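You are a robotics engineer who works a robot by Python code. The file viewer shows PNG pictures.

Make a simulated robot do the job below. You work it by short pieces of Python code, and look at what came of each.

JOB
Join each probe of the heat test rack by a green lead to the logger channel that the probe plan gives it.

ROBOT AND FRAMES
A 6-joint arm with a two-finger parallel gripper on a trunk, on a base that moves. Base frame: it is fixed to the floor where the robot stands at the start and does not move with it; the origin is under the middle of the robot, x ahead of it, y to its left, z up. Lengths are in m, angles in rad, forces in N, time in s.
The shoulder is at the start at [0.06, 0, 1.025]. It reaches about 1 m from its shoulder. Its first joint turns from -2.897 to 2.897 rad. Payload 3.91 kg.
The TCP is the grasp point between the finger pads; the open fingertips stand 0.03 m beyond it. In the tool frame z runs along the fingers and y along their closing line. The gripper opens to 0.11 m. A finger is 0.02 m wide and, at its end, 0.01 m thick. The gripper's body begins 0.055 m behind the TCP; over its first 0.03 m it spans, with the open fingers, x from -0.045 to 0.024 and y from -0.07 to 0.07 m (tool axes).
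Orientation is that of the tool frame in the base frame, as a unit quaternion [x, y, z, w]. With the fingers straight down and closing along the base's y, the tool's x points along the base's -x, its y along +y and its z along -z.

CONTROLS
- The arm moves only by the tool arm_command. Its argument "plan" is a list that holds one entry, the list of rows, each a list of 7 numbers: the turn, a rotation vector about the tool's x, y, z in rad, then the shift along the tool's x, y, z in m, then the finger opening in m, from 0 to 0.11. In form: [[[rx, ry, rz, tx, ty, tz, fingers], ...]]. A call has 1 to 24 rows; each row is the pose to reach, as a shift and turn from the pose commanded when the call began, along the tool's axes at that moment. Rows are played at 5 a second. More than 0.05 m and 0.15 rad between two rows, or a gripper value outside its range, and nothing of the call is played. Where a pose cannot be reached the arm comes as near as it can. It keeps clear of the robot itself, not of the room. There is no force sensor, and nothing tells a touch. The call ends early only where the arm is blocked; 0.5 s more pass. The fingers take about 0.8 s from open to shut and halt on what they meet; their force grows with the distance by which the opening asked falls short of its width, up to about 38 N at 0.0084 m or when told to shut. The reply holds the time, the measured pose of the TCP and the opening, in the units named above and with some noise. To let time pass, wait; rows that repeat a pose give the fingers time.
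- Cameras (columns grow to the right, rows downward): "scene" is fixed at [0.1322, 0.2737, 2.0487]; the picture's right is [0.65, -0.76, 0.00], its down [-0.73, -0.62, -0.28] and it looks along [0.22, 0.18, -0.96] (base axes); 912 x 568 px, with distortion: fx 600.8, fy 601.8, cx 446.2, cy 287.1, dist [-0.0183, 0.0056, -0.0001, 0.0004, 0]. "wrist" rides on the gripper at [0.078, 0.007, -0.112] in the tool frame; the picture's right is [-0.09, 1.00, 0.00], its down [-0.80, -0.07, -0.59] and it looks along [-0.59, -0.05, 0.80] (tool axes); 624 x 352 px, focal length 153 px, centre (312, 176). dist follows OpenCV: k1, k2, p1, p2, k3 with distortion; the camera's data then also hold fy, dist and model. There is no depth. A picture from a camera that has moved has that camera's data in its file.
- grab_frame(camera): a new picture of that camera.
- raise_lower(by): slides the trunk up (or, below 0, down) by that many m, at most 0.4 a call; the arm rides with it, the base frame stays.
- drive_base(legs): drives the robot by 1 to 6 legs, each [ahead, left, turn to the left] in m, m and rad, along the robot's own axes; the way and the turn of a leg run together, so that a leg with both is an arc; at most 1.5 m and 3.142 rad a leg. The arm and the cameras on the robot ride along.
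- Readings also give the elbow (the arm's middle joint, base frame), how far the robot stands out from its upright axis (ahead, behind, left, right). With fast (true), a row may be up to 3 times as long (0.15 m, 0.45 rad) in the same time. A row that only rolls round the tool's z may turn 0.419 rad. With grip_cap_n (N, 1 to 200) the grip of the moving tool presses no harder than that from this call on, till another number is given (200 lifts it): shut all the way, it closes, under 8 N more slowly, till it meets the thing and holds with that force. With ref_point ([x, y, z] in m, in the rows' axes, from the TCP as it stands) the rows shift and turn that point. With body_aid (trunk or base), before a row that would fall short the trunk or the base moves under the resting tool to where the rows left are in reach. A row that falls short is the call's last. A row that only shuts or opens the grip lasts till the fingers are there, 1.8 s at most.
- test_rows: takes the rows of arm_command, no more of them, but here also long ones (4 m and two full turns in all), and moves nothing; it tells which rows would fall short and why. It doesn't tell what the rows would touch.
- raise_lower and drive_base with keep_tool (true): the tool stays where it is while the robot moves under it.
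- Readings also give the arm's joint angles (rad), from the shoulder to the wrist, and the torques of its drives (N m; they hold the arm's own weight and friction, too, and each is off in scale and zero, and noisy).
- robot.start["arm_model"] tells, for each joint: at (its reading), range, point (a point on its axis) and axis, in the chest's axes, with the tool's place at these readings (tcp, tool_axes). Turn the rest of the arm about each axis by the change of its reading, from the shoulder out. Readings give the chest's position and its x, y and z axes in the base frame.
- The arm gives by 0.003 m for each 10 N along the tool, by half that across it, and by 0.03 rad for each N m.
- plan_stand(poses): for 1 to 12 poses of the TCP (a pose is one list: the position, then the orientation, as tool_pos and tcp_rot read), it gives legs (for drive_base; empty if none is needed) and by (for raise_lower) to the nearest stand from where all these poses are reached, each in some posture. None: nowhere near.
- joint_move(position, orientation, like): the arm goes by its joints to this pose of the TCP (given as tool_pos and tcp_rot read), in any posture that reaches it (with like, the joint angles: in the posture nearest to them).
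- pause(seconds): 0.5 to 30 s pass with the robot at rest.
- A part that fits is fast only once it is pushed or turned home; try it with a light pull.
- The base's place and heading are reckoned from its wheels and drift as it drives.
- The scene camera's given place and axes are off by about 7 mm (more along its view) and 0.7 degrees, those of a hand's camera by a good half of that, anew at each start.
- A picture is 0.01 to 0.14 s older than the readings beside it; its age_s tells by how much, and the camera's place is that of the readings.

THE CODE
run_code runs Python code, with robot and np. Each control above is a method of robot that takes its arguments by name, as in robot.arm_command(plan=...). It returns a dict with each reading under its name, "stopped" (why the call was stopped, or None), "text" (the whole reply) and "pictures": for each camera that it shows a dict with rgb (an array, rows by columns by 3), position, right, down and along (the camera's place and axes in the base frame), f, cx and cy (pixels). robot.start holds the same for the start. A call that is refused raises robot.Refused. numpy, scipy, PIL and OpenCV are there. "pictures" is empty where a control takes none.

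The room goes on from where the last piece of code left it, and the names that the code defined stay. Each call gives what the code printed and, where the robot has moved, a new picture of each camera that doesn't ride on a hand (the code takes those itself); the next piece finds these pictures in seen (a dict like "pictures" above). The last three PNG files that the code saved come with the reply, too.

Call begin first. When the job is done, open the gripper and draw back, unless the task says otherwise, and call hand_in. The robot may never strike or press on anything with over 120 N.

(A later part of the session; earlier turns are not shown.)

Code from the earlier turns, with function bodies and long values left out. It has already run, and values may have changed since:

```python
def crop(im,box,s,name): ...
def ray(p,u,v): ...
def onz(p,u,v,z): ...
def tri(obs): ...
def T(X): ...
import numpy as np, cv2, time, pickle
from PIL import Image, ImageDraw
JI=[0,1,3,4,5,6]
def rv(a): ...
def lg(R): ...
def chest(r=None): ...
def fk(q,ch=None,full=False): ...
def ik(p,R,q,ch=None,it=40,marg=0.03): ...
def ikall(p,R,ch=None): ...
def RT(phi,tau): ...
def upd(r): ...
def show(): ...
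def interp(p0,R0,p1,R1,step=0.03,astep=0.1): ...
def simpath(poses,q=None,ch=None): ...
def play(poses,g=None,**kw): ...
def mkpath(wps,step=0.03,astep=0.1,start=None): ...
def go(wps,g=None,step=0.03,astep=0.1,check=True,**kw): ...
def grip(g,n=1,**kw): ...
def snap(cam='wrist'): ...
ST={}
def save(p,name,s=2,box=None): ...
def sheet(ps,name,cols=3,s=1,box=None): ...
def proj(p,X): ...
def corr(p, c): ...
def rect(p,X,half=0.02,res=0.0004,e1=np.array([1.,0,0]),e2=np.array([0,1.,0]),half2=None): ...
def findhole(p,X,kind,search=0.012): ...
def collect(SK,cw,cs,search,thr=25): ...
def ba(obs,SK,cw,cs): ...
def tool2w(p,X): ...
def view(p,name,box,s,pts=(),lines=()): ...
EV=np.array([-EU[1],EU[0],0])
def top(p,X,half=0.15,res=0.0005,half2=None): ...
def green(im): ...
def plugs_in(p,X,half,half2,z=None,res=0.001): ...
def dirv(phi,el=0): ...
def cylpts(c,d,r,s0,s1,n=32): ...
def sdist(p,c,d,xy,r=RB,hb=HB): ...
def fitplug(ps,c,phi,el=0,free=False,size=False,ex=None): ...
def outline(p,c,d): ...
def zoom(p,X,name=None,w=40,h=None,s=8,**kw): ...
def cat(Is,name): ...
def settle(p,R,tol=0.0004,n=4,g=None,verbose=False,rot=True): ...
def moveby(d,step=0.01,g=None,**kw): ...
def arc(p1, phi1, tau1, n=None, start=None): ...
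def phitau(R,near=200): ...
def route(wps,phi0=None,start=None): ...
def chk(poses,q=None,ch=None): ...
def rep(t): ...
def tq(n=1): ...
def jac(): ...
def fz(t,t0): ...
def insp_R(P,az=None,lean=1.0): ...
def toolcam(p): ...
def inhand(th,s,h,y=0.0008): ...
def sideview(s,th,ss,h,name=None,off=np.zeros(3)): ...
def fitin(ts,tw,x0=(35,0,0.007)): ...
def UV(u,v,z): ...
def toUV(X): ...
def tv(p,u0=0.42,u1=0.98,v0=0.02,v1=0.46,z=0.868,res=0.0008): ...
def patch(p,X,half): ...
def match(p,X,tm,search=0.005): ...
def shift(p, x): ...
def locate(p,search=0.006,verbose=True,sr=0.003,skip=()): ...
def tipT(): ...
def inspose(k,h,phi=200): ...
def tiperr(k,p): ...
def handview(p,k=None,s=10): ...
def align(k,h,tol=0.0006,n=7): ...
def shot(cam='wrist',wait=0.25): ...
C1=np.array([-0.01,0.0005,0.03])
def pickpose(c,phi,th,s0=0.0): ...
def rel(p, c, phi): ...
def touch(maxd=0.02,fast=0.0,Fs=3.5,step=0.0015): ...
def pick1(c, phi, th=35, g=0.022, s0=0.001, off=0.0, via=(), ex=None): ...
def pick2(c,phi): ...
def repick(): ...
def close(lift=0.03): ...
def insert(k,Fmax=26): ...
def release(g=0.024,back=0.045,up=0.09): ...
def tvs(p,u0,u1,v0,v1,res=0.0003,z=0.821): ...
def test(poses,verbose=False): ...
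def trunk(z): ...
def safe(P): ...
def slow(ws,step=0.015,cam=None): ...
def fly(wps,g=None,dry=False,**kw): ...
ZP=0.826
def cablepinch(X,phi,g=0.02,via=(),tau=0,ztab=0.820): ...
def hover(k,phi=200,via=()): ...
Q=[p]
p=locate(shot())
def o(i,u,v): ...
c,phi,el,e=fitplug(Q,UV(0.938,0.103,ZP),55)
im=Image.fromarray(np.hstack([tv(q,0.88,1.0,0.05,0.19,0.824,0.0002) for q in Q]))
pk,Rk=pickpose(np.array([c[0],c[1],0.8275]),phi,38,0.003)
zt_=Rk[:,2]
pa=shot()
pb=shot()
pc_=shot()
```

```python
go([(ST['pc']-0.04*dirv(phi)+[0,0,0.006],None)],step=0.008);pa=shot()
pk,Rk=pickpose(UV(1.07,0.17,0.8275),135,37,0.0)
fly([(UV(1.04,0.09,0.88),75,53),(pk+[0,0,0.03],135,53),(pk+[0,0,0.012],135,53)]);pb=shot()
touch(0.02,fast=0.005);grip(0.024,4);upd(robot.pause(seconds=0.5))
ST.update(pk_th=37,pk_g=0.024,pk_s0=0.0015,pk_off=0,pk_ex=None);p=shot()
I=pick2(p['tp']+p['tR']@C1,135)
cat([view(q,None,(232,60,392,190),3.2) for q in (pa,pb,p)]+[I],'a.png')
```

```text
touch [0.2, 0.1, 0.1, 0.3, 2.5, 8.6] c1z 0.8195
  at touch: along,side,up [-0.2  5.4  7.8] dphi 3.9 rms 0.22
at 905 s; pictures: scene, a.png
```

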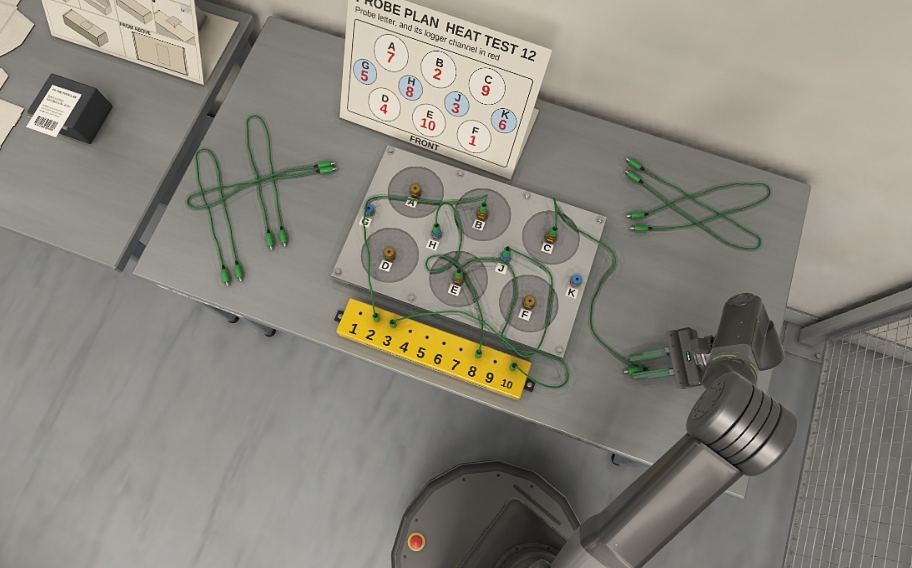

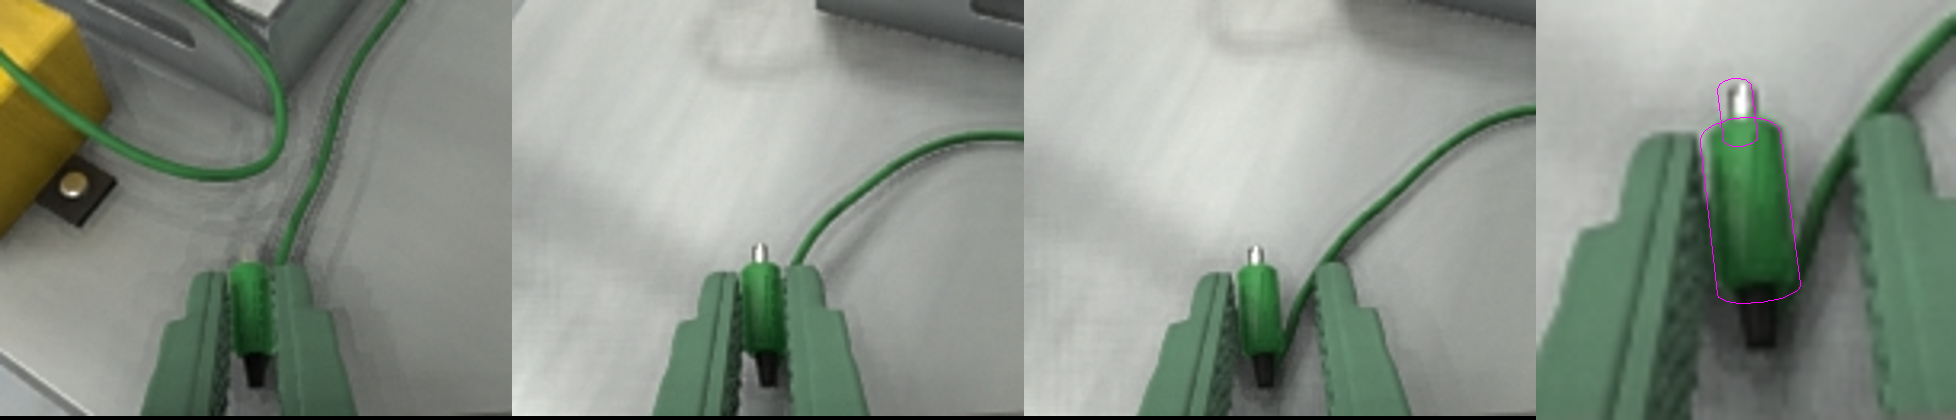

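```python
grip(0.04,3);moveby([0,0,0.03],step=0.005);go([(ST['pc']-0.03*dirv(135),None)],g=0.07);upd(robot.pause(seconds=2));p=shot()
pl=plugs_in(p,UV(1.07,0.16,0),0.035,0.035);print([(toUV(a),b,c) for a,b,c in pl]);view(p,'a.png',(212,50,412,190),4)
```

```text
[(array([1.0679, 0.1657, 0.826 ]), np.float64(138.29440895125185), np.float64(379.0))]
at 911 s; pictures: scene, a.png
```

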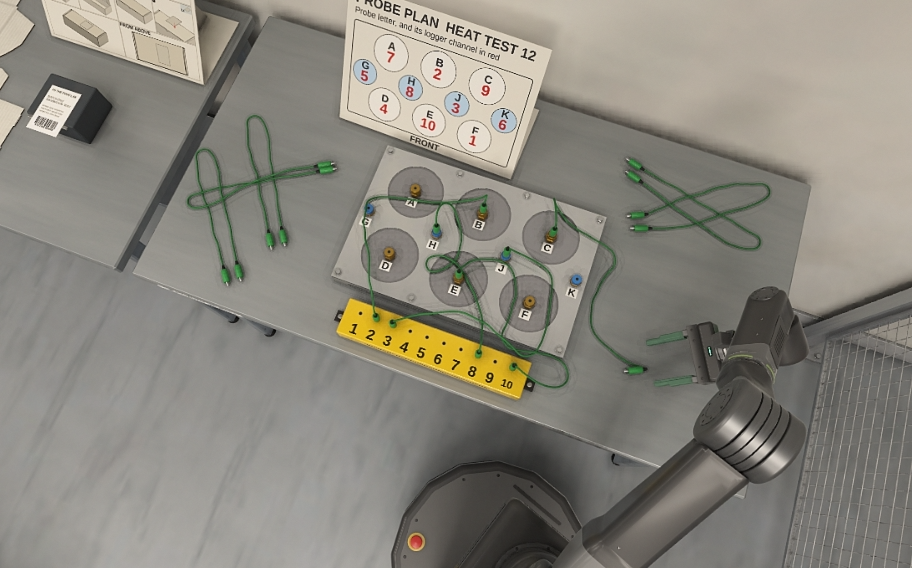

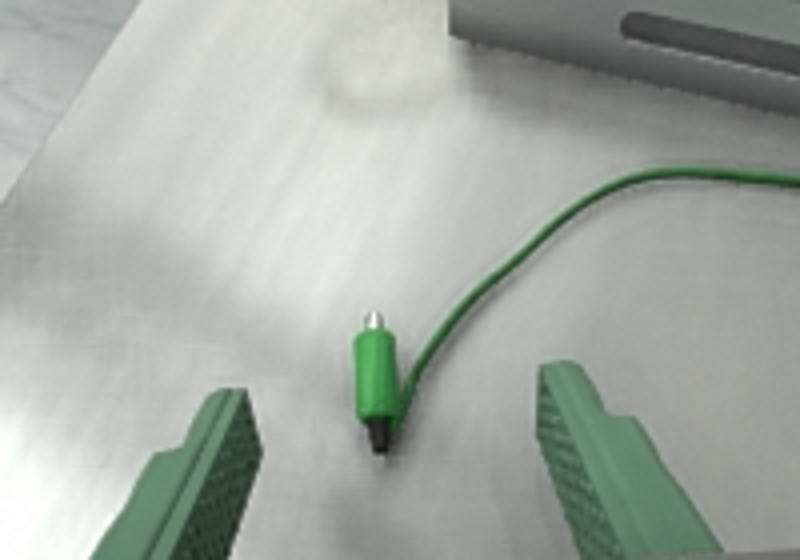

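```python
c,phi,el,e=fitplug([p],pl[0][0],pl[0][1]);print(toUV(c),phi,e)
pk,Rk=pickpose(np.array([c[0],c[1],0.8275]),phi,42,-0.011)
fly([(pk+[0,0,0.02],phi,48)],g=0.019);grip(0.019,2);pa=shot()
touch(0.02,fast=0.013);pb=shot();grip(0.007,1);grip(0.007,2);print(ST['r']['width'])
moveby([0,0,0.10]);pc_=shot()
cat([view(q,None,(262,100,362,190),5) for q in (pa,pb,pc_)],'a.png')
```

```text
[1.0689 0.1662 0.826 ] 138.2311484379094 0.16136305582782892
  touch [0.2, 0.3, 2.0, 4.4] c1z 0.8212
0.0126
at 921 s; pictures: scene, a.png
```

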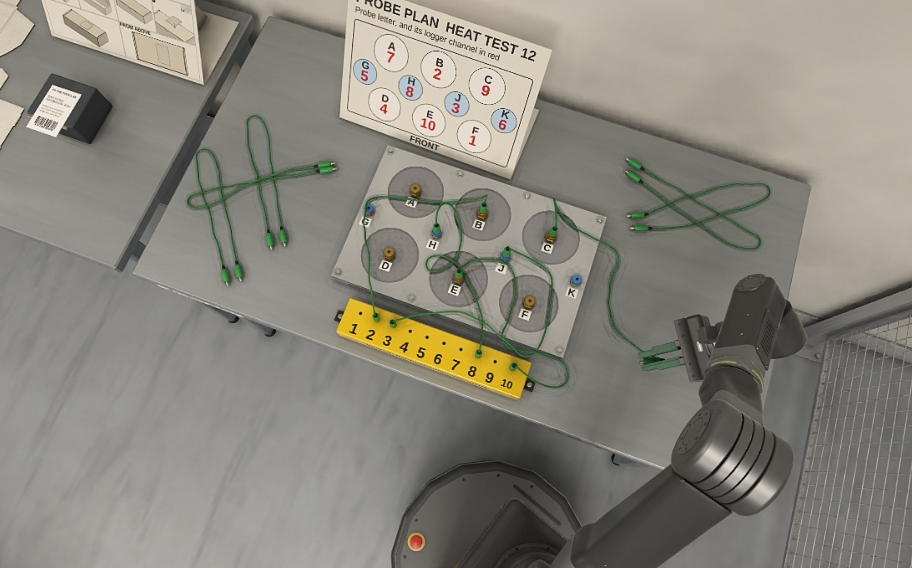

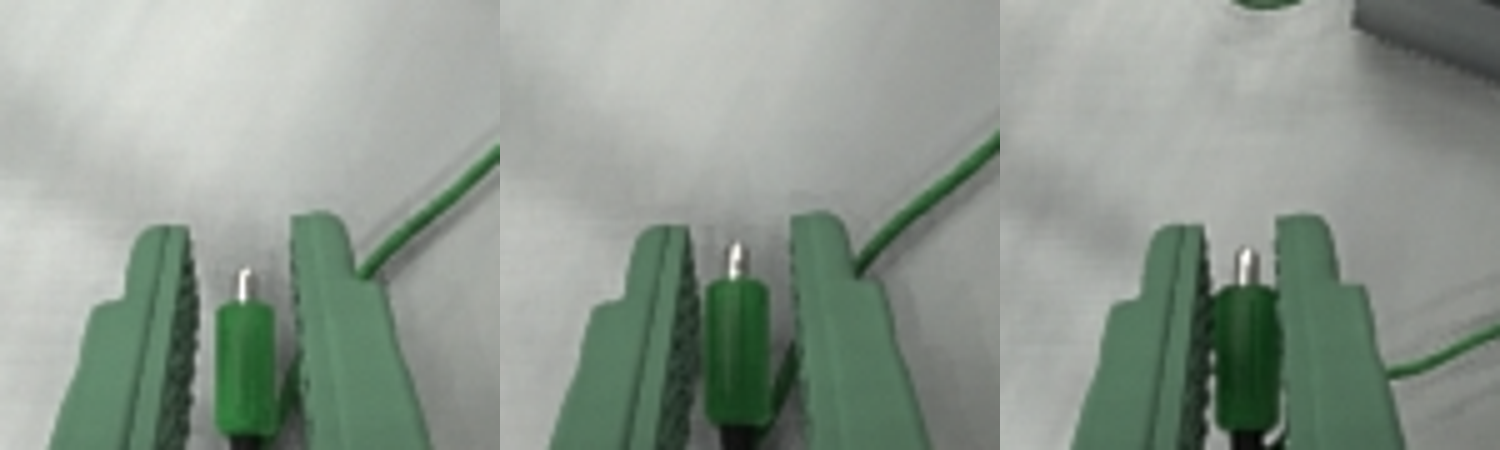

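```python
pk,Rk=pickpose(UV(1.17,0.17,0.8275),260,42,-0.011)
fly([(UV(1.07,0.24,0.97),200,35),(pk-0.06*dirv(260)+[0,0,0.07],260,48),(pk+[0,0,0.012],260,48)])
touch(0.02,fast=0.005);grip(0.024,4);upd(robot.pause(seconds=0.5))
ST.update(pk_th=37,pk_g=0.024,pk_s0=0.0015,pk_off=0,pk_ex=None);p=shot()
I=pick2(p['tp']+p['tR']@C1-0.011*dirv(260),260);repick();I2=Image.open('a.png').copy()
cat([I,I2],'a.png')
```

```text
touch [-0.1, 0.6, 0.3, 4.3] c1z 0.8219
  at touch: along,side,up [-14.7   0.3   7.8] dphi -3.6 rms 0.13
  touch [0.2, -0.1, 0.3, 0.0, 1.8, 10.4] c1z 0.8195
  at touch: along,side,up [ 1.8 -0.2  7.8] dphi 0.8 rms 0.14
at 941 s; pictures: scene, a.png
```

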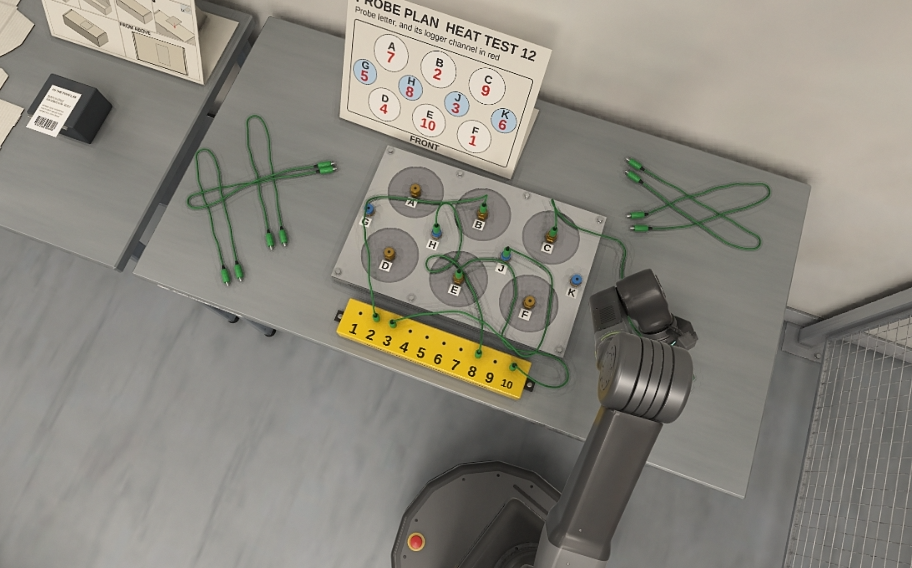

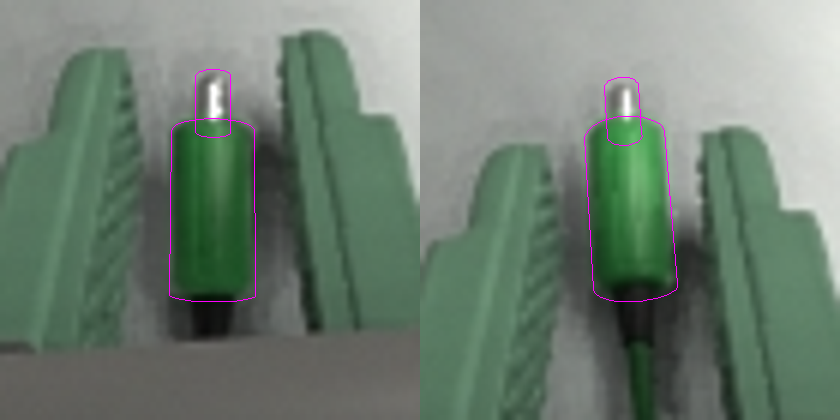

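```python
close()
fly([(UV(1.10,0.17,0.97),250,30),(UV(0.95,0.15,1.06),210,-10),(UV(0.84,0.10,1.03),200,-20)]);trunk(0.90)
hover(9)
```

```text
width 0.0127 0.0127 {'th': np.float64(36.83161974834613), 's': np.float64(0.001800494030571245), 'h': 0.0078, 'y': 0.0005}
trunk 0.9 q [-0.979  0.141  1.641 -0.237  1.084  0.71 ]
  loc n=14/14 med=0.08 corr(mm) [ 0.4 -0.3  0. ] rot [-0.4 -1.1 -0.7] sd [0.1  0.09 0.12]
[-0.3761  0.103  11.9755]
at 953 s; pictures: scene, b.png, c.png
```

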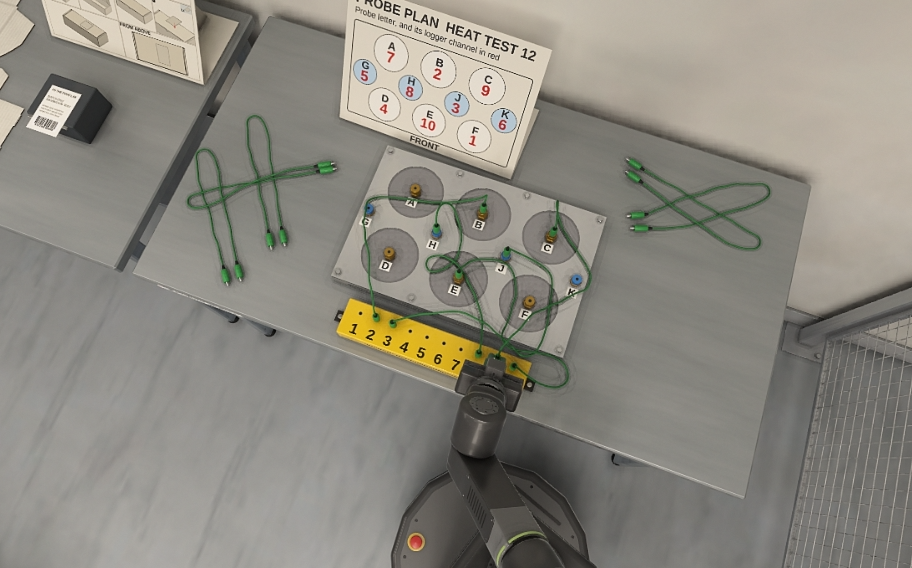

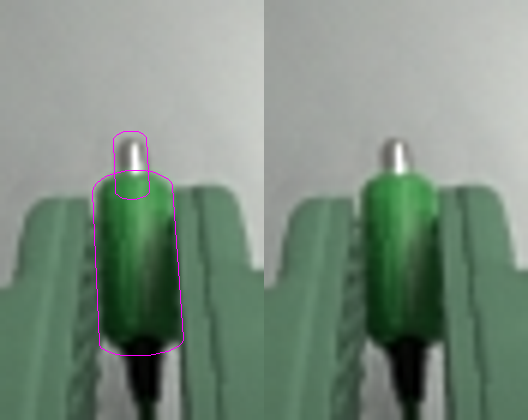

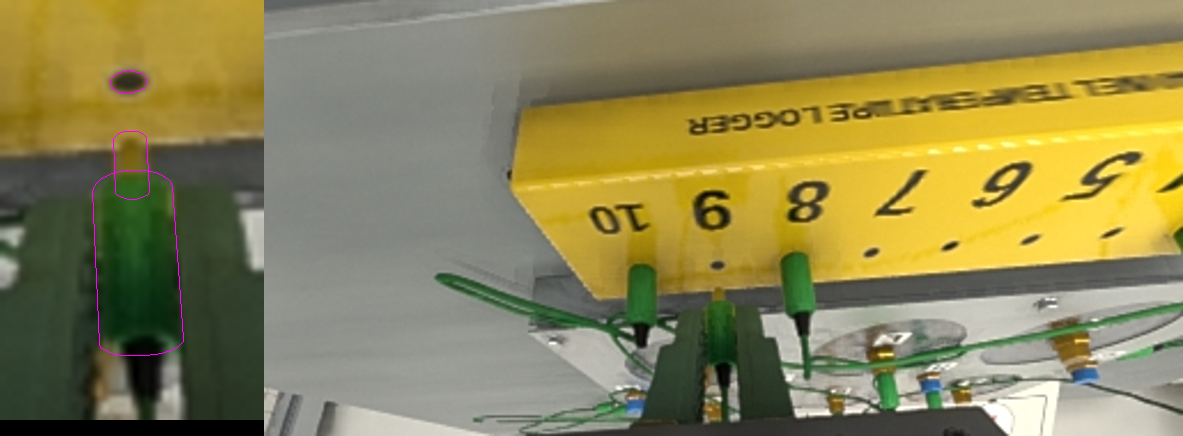

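```python
insert(9);release(g=0.021)
fly([(UV(0.86,0.14,1.08),200,-10)]);trunk(1.0)
fly([(UV(1.10,0.45,1.0),200,-10),(UV(1.10,0.585,0.93),200,-20)],g=0.11);p=shot();Q=[p]
save(tv(p,0.92,1.28,0.44,0.68,0.824,0.00025),'a.png',1)
```

```text
loc n=14/14 med=0.08 corr(mm) [ 0.4 -0.3  0. ] rot [-0.3 -1.1 -0.7] sd [0.1  0.09 0.12]
  align [-0.4  0.1 12. ]
  align [-0.4  0.3  2.9]
  align [-0.1 -0.2  3.2]
  push [(0.3, 0.1, 1.1, -0.2), (0.1, 0.1, -0.1, -0.2), (0.1, 0.1, -1.7, 2.4), (0.1, 0.0, -3.2, 6.3), (0.0, -0.0, -4.1, 8.8), (0.1, -0.0, -5.1, 10.1), (0.1, -0.1, -7.3, 9.7), (0.1, -0.2, -9.2, 10.0), (0.1, -0.1, -9.2, 15.3)]
  pull [-0.3, -3.9] tip [ 0.1 -0.2 -9.1]
trunk 0.9997 q [-0.826  0.316  1.539 -0.08   1.134  0.506]
Traceback (most recent call last):
  File "code89", line 4, in <module>
    fly([(UV(1.10,0.45,1.0),200,-10),(UV(1.10,0.585,0.93),200,-20)],g=0.11);p=shot();Q=[p]
    ~~~^^^^^^^^^^^^^^^^^^^^^^^^^^^^^^^^^^^^^^^^^^^^^^^^^^^^^^^^^^^^^^^^^^^^
  File "code57", line 20, in fly
    safe(poses);play(poses,g,**kw);ST['phi']=f
    ~~~~^^^^^^^
  File "code57", line 8, in safe
    if e>2e-3 or j>0.6: raise RuntimeError(f'infeasible {e} {j} {qs[-1]}')
                        ^^^^^^^^^^^^^^^^^^^^^^^^^^^^^^^^^^^^^^^^^^^^^^^^^^
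RuntimeError: infeasible 0.2397007899525381 0.1461513125060904 [-0.2962  1.5097  0.      0.0649  0.0192  1.5545 -0.0496]
at 975 s; pictures: scene, c.png, b.png
```

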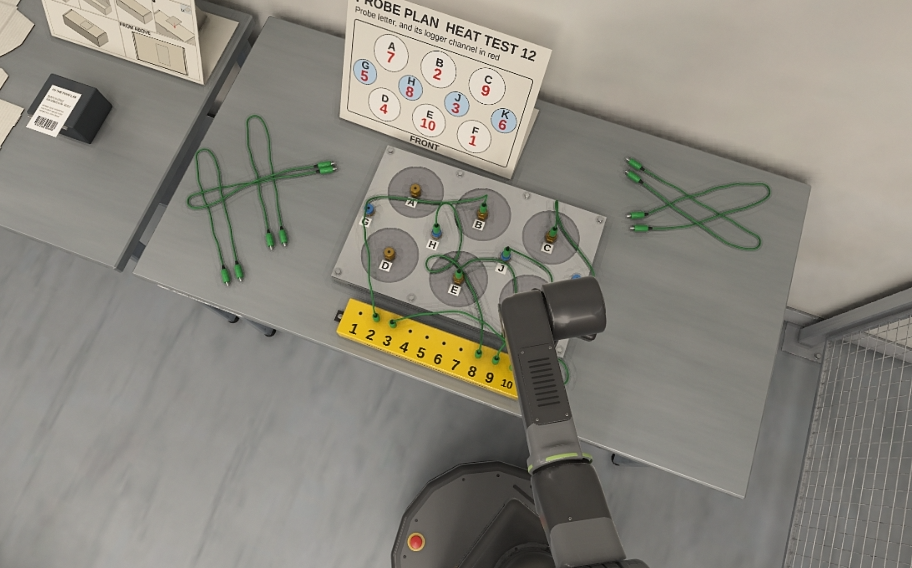

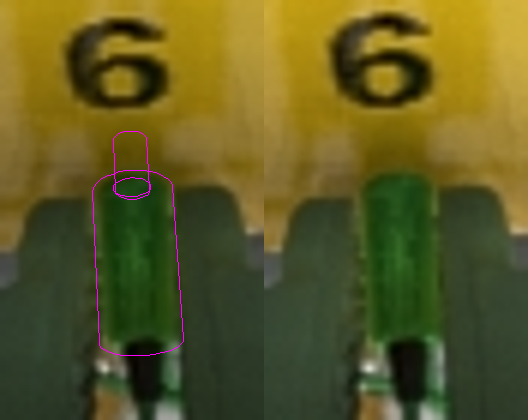

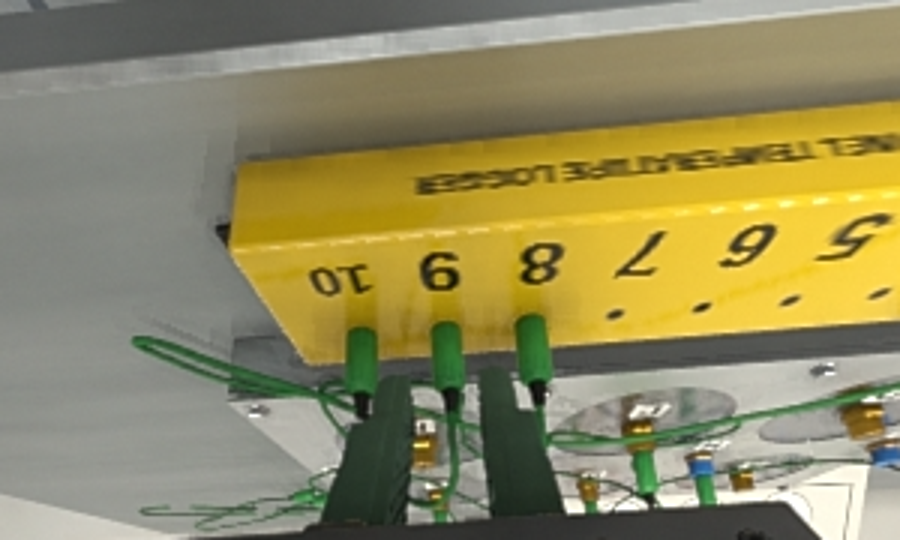

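```python
fly([(UV(1.10,0.40,1.0),200,-10),(UV(1.09,0.555,0.89),200,-30)],g=0.11);p=shot();Q=[p];show()
save(p,'a.png',4,(132,40,492,190))
```

```text
t 981.1 p [0.8914 0.2001 0.8919] w 0.1097 q [-0.307  1.285  0.     0.417  0.023  0.916 -0.054] tq [-0.63, -41.52, 0.21, -11.54, -1.02, -0.29, 0.01]
at 981 s; pictures: scene, a.png
```

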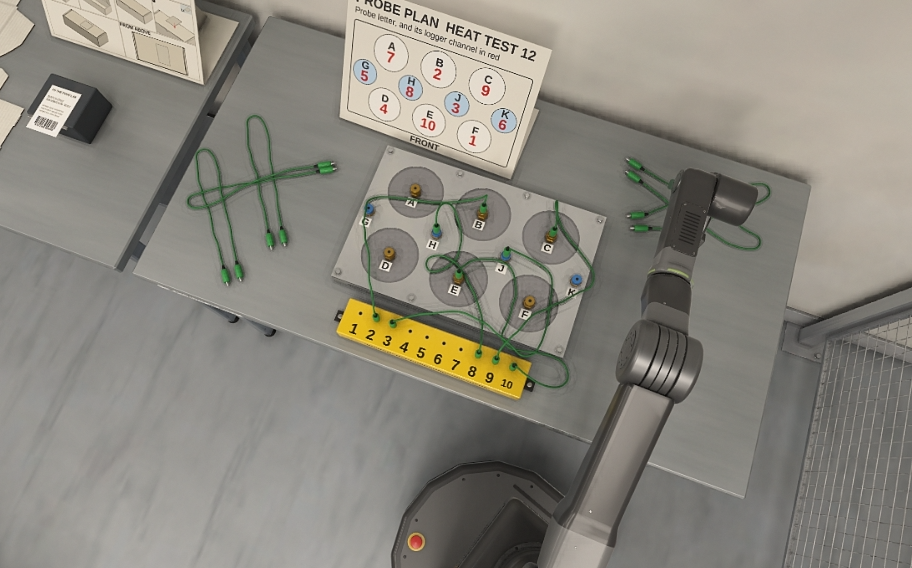

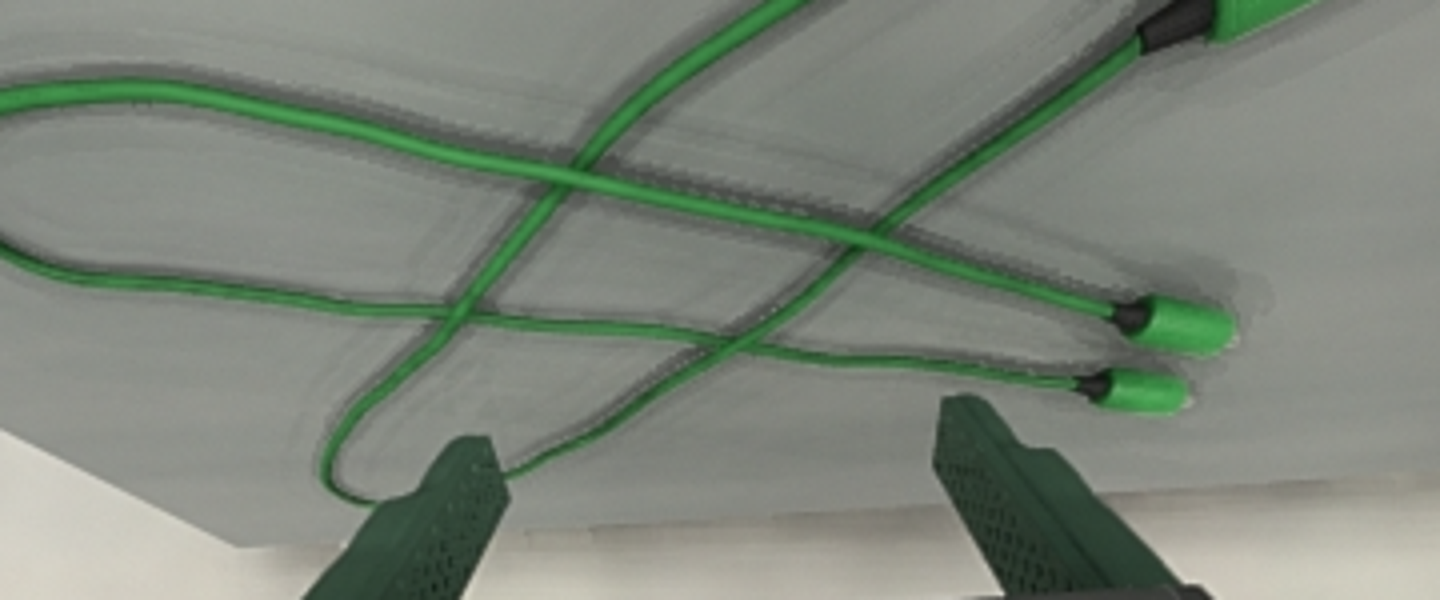

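```python
fly([(UV(1.08,0.35,1.0),200,-10)])
s=shot('scene');PLb=plugs_in(s,UV(1.0,0.56,0),0.08,0.11)
for c,phi,_ in PLb:
    print(toUV(c),round(phi))
    for dv in (0.03,0.06):
        for z in (1.0,0.93):
            for th in (37,):
                ch=(dv*EV+[0,0,z],chest()[1]);print('  ',dv,z,th,[q[JI].round(2) for q in ikall(*pickpose(c,phi,th),ch) if q[5]>0])
print(toUV(np.zeros(3)),ST['r']['robot x, y, heading'],ST['r']['stands out'])
```

```text
[0.9506 0.6143 0.826 ] 94
   0.03 1.0 37 []
   0.03 0.93 37 []
   0.06 1.0 37 []
   0.06 0.93 37 []
[0.9565 0.5831 0.826 ] 89
   0.03 1.0 37 []
   0.03 0.93 37 []
   0.06 1.0 37 [array([-0.23,  1.43,  0.25,  0.93,  1.32,  1.62])]
   0.06 0.93 37 [array([-0.23,  1.34,  0.25,  0.92,  1.37,  1.7 ])]
[0.9876 0.4965 0.826 ] 135
   0.03 1.0 37 []
   0.03 0.93 37 []
   0.06 1.0 37 []
   0.06 0.93 37 []
[1.0031 0.4697 0.826 ] 129
   0.03 1.0 37 []
   0.03 0.93 37 []
   0.06 1.0 37 [array([-0.17,  1.51,  0.09,  0.85,  1.95,  1.23])]
   0.06 0.93 37 []
[ 0.9824 -0.3515  0.    ] [-0.0015, -0.0011, 0.011] [0.732, 0.28, 0.28, 0.28]
at 983 s; pictures: scene
```

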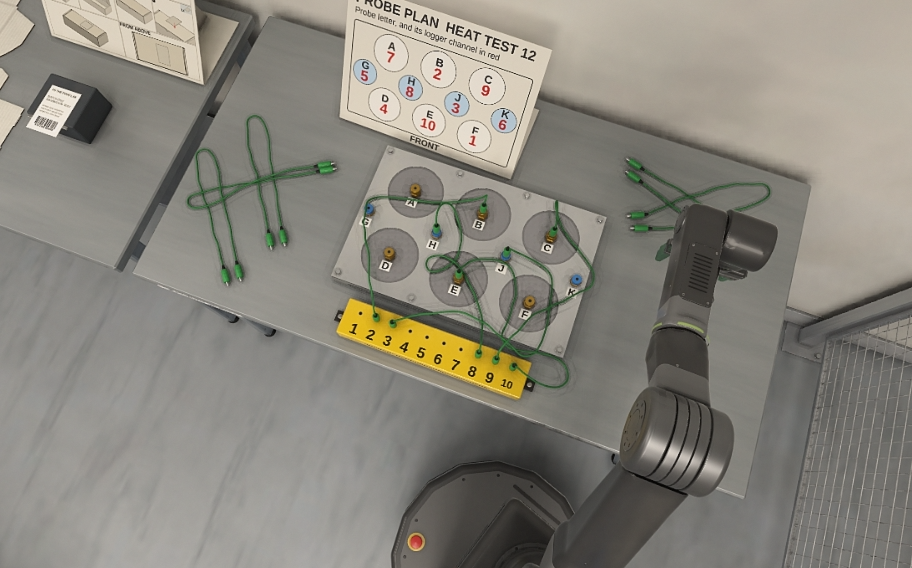

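```python
def topgrab(c,phi,tau,g=0.021,via=(),ex=None,flip=False):
    f=phi+(180 if flip else 0);R=RT(f,tau);low=np.array([-0.01 if tau>0 else 0.01,0.0005,0.03])
    def pos(c): 
        m=np.array([c[0],c[1],0.820])-R@np.array([0,0.0005,0.026]);m[2]=0.820-(R@low)[2];return m
    fly(list(via)+[(pos(c)+[0,0,0.06],f,tau),(pos(c)+[0,0,0.024],f,tau)],g=g);grip(g,2);pa=shot()
    c2,f2,_,e=fitplug([pa],c,phi,ex=ex);print('seen',((c2-c)*1000).round(1),round(f2,1),round(e,2))
    if np.linalg.norm(c2-c)>0.008: zoom(pa,c,'a.png');raise RuntimeError('not where expected')
    d=ST['pc']-pa['tp'];d[2]=0;go([(pos(c2)+d+[0,0,0.02],R)])
    touch(0.02,fast=0.012);pb=shot();grip(0.006,1);grip(0.006,2);print('width',ST['r']['width']);moveby([0,0,0.015]);pc=shot()
    cat([view(p,None,(262,100,362,190),5) for p in (pa,pb,pc)],'a.png')
c,phi,_,e=fitplug([s],PLb[3][0],PLb[3][1]);print(toUV(c),phi)
topgrab(c,phi,-15,via=[(UV(1.03,0.42,0.98),150,-12)],ex=PLb[2][:2])
```

```text
[1.0018 0.4693 0.826 ] 128.63186840925664
seen [-0.6  0.4  0. ] 128.5 0.11
  touch [0.1, 0.2, -0.1, 0.3, -0.2, 0.4, 0.4, 3.7] c1z 0.8241
width 0.0122
at 997 s; pictures: scene, a.png
```

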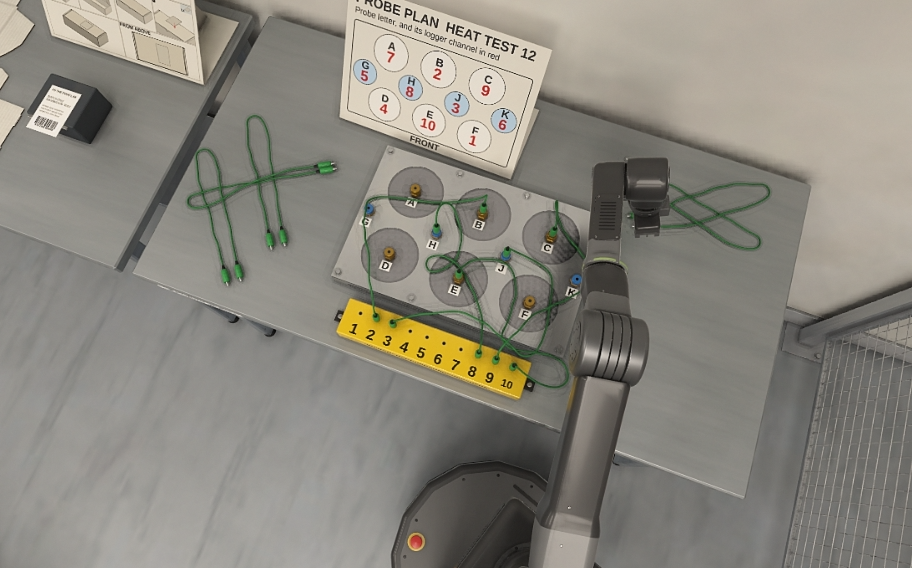

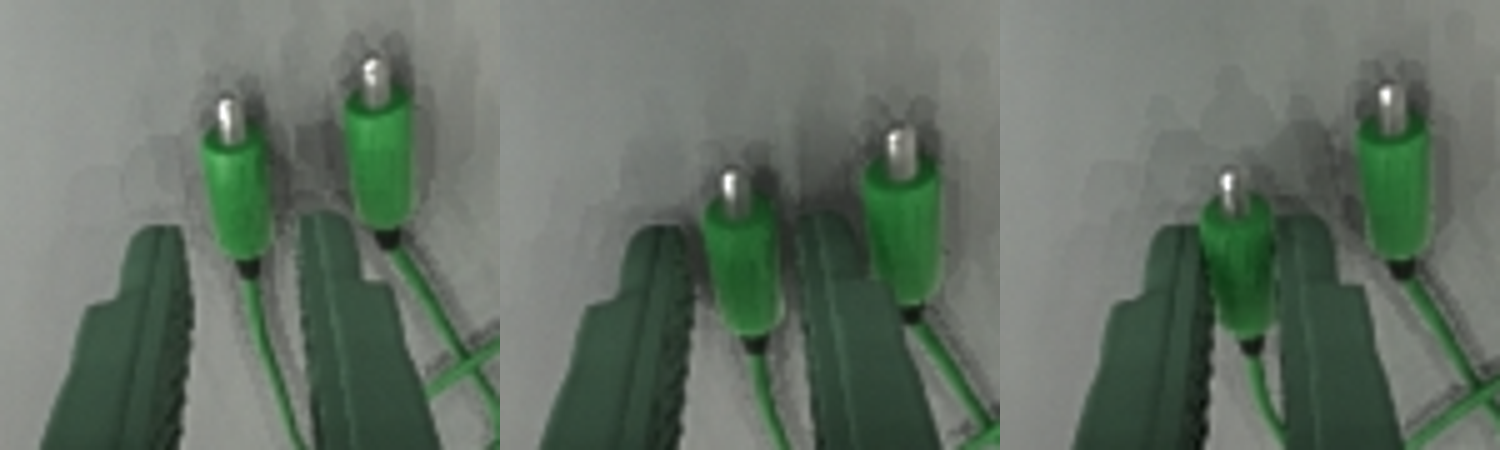

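```python
z=ST['pc'][2]
slow([(1.04,0.40,z+0.02,170,-15),(1.10,0.28,z+0.02,215,-15),(1.15,0.17,z+0.01,245,-15)],step=0.015)
touch(0.04,fast=0.017);grip(0.03,3);moveby([0,0,0.06]);fly([(UV(1.10,0.22,0.97),245,15)],g=0.06);upd(robot.pause(seconds=1));p=shot();s=shot('scene')
pl=plugs_in(p,UV(1.15,0.17,0),0.05,0.05);print([(toUV(a),b,c) for a,b,c in pl])
```

```text
touch [0.8, 0.5, 1.1, 1.2, 0.5, 5.0] c1z 0.8254
[(array([1.1479, 0.1749, 0.826 ]), np.float64(-128.6578570635482), np.float64(345.00000000000006))]
at 1018 s; pictures: scene
```

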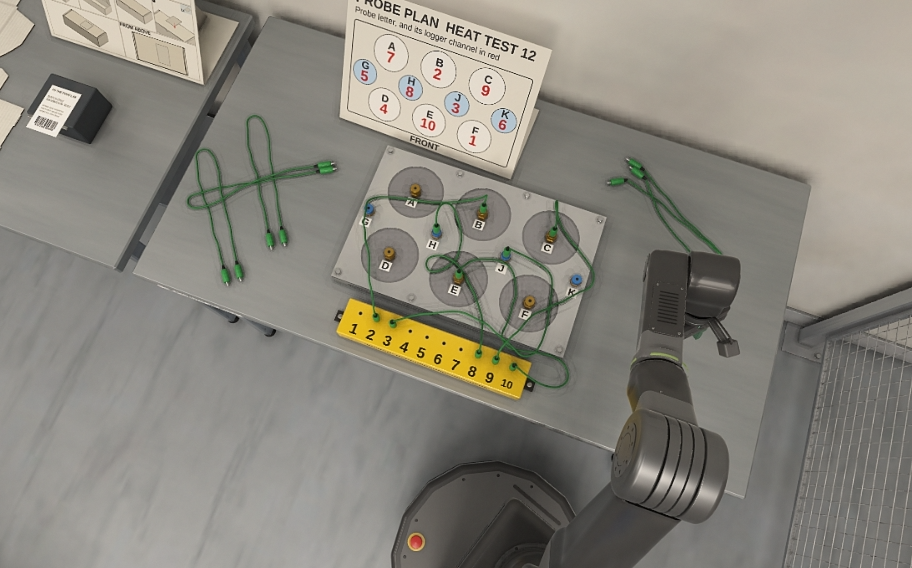

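```python
c,phi,el,e=fitplug([p],pl[0][0],pl[0][1]+360);print(toUV(c),phi,e)
trunk(1.1)
pick1(c,phi,th=38);close()
ps=slow([(1.13,0.17,0.95,225,30),(1.12,0.15,1.08,210,0),(1.12,0.15,1.20,200,-8)],cam='scene')
save(tv(ps[-1],0.85,1.36,0.2,0.7,0.826,0.0007),'c.png',1)
```

```text
[1.1481 0.1744 0.826 ] 230.6119848367212 0.07029641723605547
trunk 1.0982 q [-0.349  0.841  1.393 -0.211  1.1   -0.672]
  seen [0.5508 0.0193 0.826 ] 230.4 rms 0.14 moved [-0.3  0.5  0. ]
  touch [0.2, -0.2, 0.1, -0.3, 1.0, 4.5] c1z 0.8209
  at touch: along,side,up [1.4 0.2 7.8] dphi 1.1 rms 0.17
  width 0.0126 0.0126 {'th': np.float64(37.691431790619504), 's': np.float64(0.0014285960842055187), 'h': 0.0078, 'y': 0.0005}
at 1039 s; pictures: scene, a.png, b.png, c.png
```

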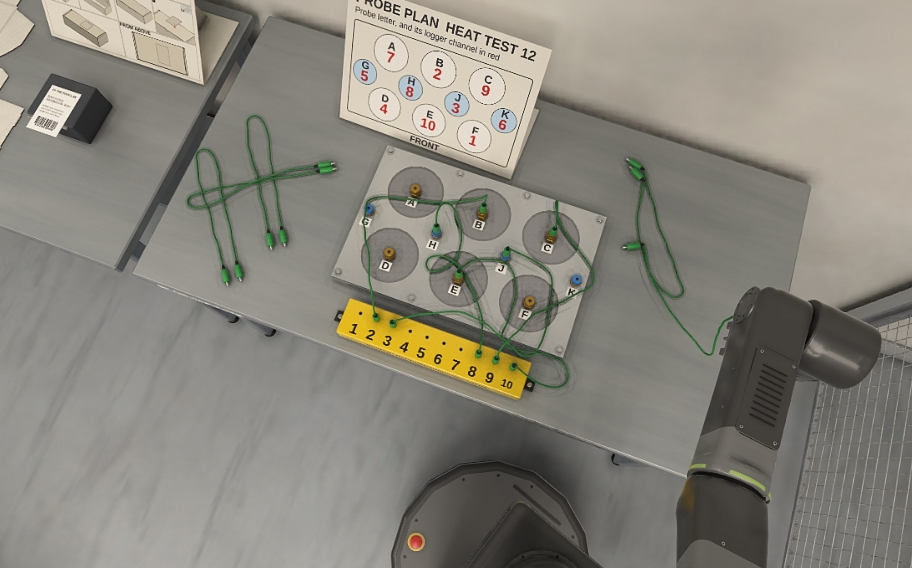

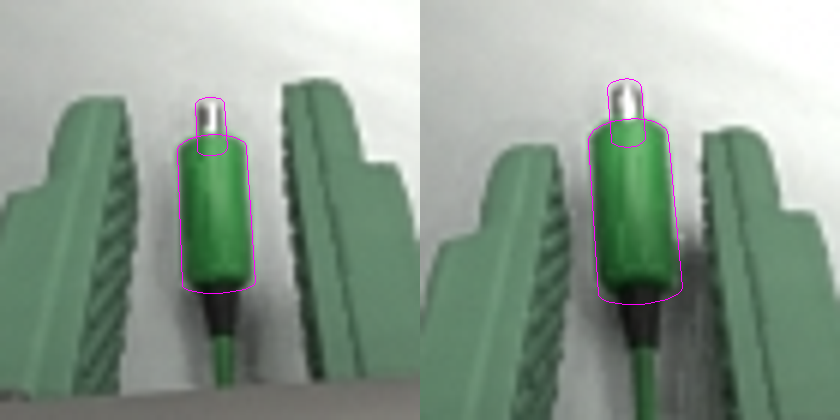

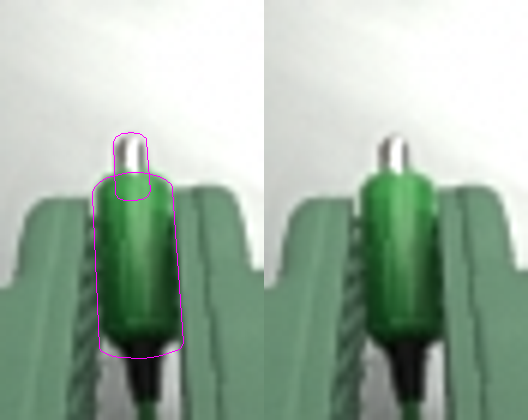

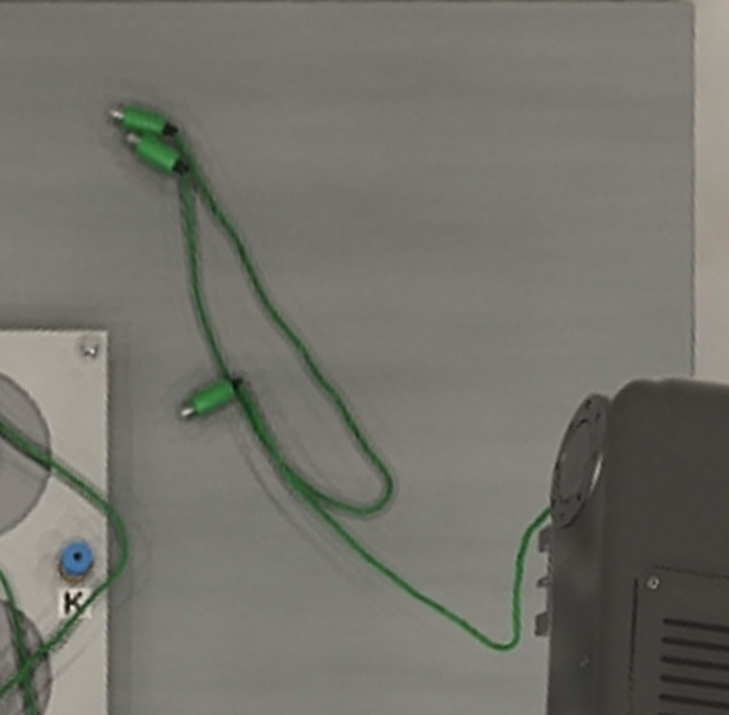

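```python
trunk(1.12)
ps=slow([(1.10,0.22,1.32,200,-8),(1.10,0.24,1.42,200,-10),(1.12,0.22,1.49,200,-15),(1.28,0.11,1.47,200,-10)],cam='wrist');upd(robot.pause(seconds=5));ps.append(shot());s=shot('scene')
sheet(ps[1:],'a.png',2,3,(200,0,450,160));view(s,'b.png',(600,200,850,450),3)
```

```text
trunk 1.1185 q [-0.213  0.328  1.489  0.021  1.185 -0.143]
at 1058 s; pictures: scene, a.png, b.png
```

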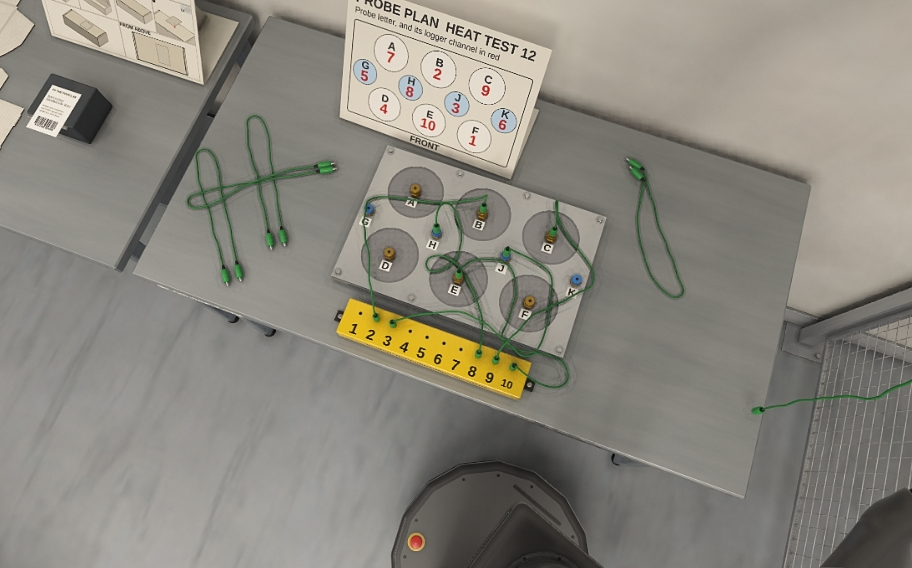

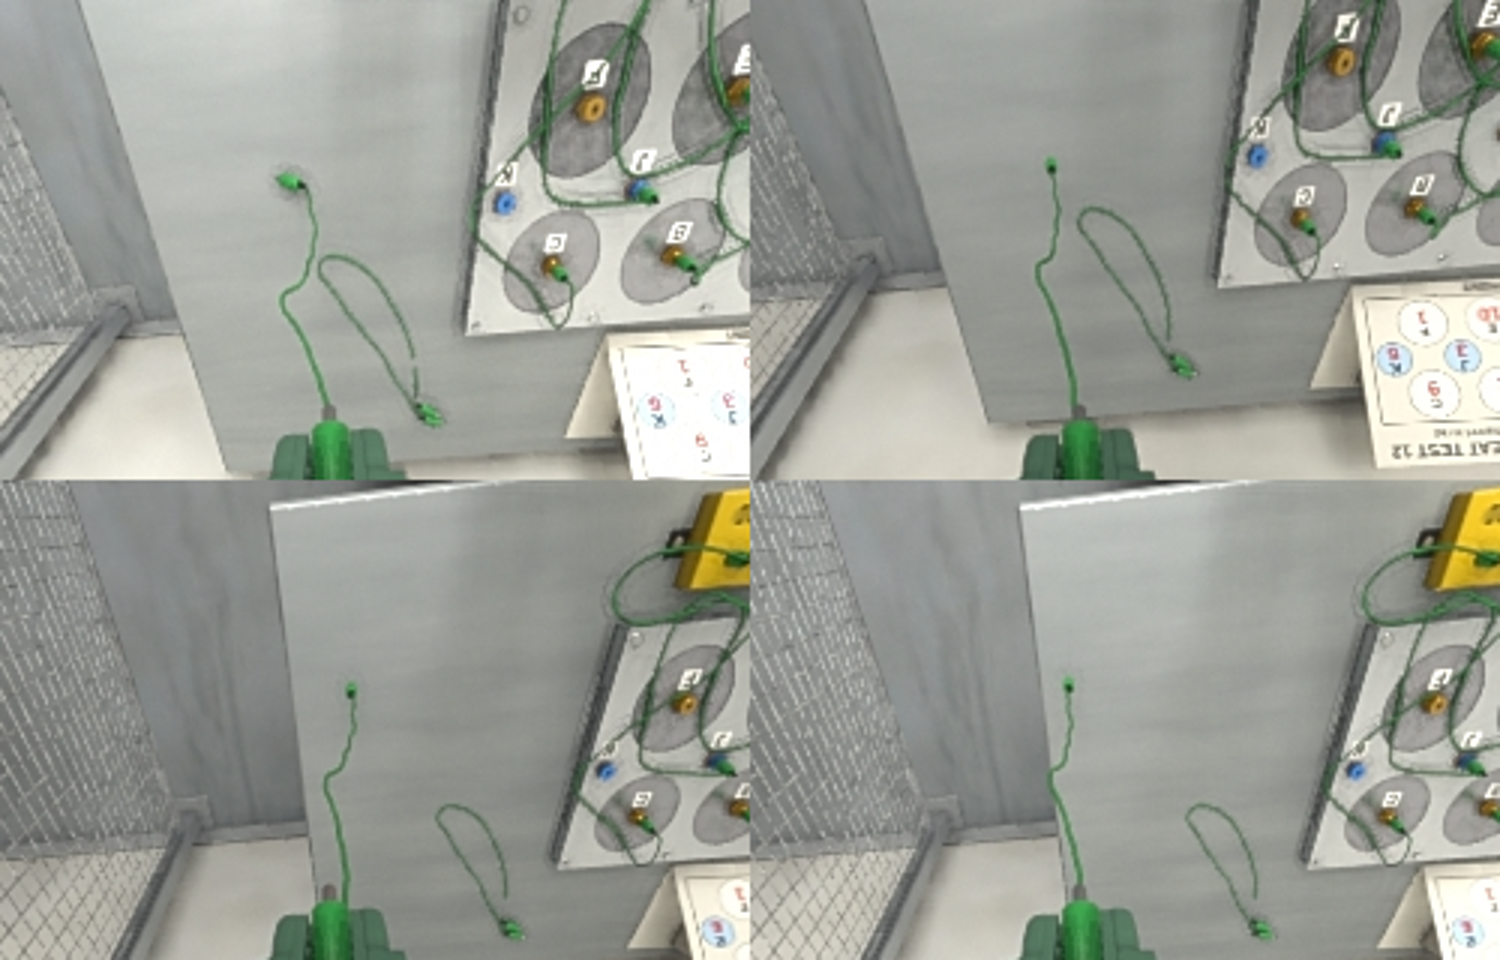

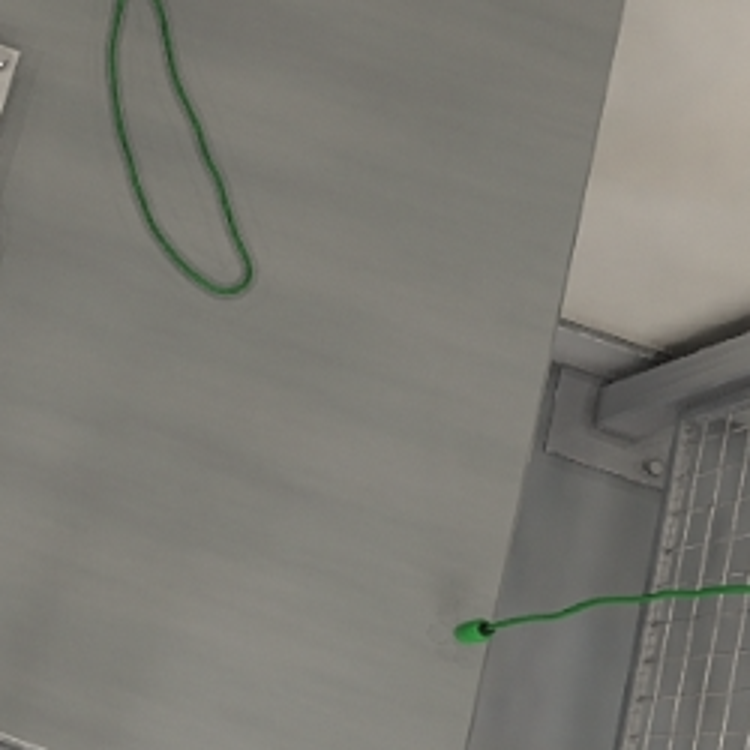

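```python
X,e=tri([(ps[-1],305.9,67.6),(s,757,410.2)]);print(toUV(X),e);zt0=1.47-(X[2]-0.024-0.818);print('touch at',zt0)
ps=slow([(1.26,0.11,zt0+0.008,200,-10),(1.18,0.11,zt0-0.012,200,-10),(1.08,0.12,zt0-0.04,205,-10),(0.98,0.14,zt0-0.085,205,-12),(0.89,0.18,zt0-0.17,205,-15),(0.84,0.23,1.13,205,-25)],step=0.012,cam='wrist')
hover('K',via=[(UV(0.87,0.26,1.03),200,-33)])
sheet([tv(p,0.9,1.36,0.0,0.34,0.826,0.001) for p in ps[1:]]+[tv(shot('scene'),0.9,1.36,0.0,0.34,0.826,0.001)],'a.png',3,1)
```

```text
[1.296  0.1529 0.8858] [0.0020469424398264517, 0.002046942439826335]
touch at 1.4261659094368513
Traceback (most recent call last):
  File "code96", line 4, in <module>
    hover('K',via=[(UV(0.87,0.26,1.03),200,-33)])
    ~~~~~^^^^^^^^^^^^^^^^^^^^^^^^^^^^^^^^^^^^^^^^
  File "code73", line 3, in hover
    pI,RI=inspose(k,0.012,phi);fly(list(via)+[(pI+[0,0,0.06],phi,-HAND['th']),(pI,phi,-HAND['th'])])
                               ~~~^^^^^^^^^^^^^^^^^^^^^^^^^^^^^^^^^^^^^^^^^^^^^^^^^^^^^^^^^^^^^^^^^^
  File "code57", line 20, in fly
    safe(poses);play(poses,g,**kw);ST['phi']=f
    ~~~~^^^^^^^
  File "code57", line 8, in safe
    if e>2e-3 or j>0.6: raise RuntimeError(f'infeasible {e} {j} {qs[-1]}')
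                        ^^^^^^^^^^^^^^^^^^^^^^^^^^^^^^^^^^^^^^^^^^^^^^^^^^
RuntimeError: infeasible 0.007662629521590948 0.7542423142831136 [-0.4238  0.8916  0.      1.7463 -2.8323  0.1596  2.9205]
at 1077 s; pictures: scene
```

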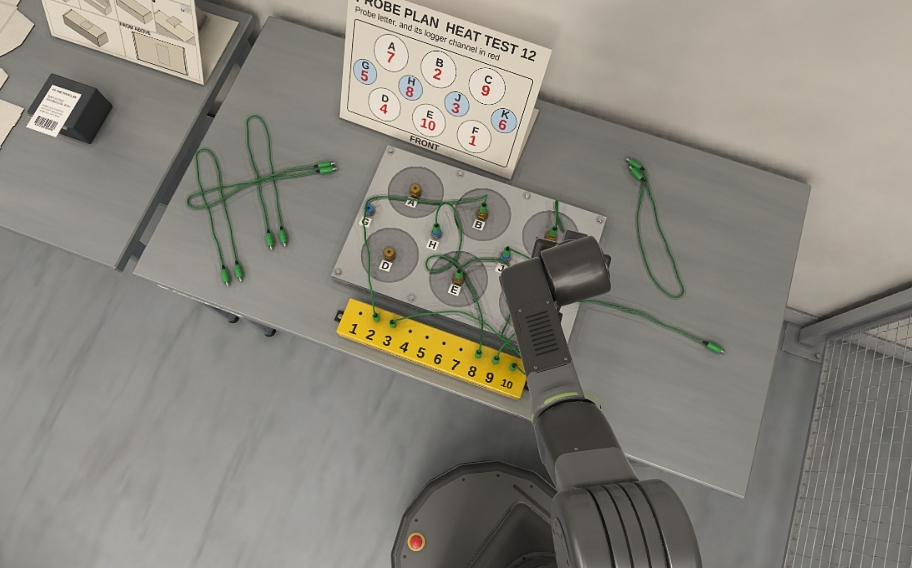

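```python
trunk(0.96)
hover('K',via=[(UV(0.87,0.26,1.03),200,-33)]);show()
```

```text
trunk 0.9631 q [-0.813  0.358  1.297 -0.182  1.089  0.431]
  loc n=4/4 med=0.02 corr(mm) [-1.9 -0.3  1. ] rot [-0.4 -0.2  0.6] sd [0.07 0.12 0.14]
[ 1.8115  1.4052 11.4428]
t 1082.5 p [0.5624 0.2878 0.9331] w 0.0126 q [-0.661  0.583  0.     1.759 -0.84   0.243  1.079] tq [-0.6, -23.94, 0.15, -7.63, -0.63, -0.23, -0.07]
at 1082 s; pictures: scene, c.png
```

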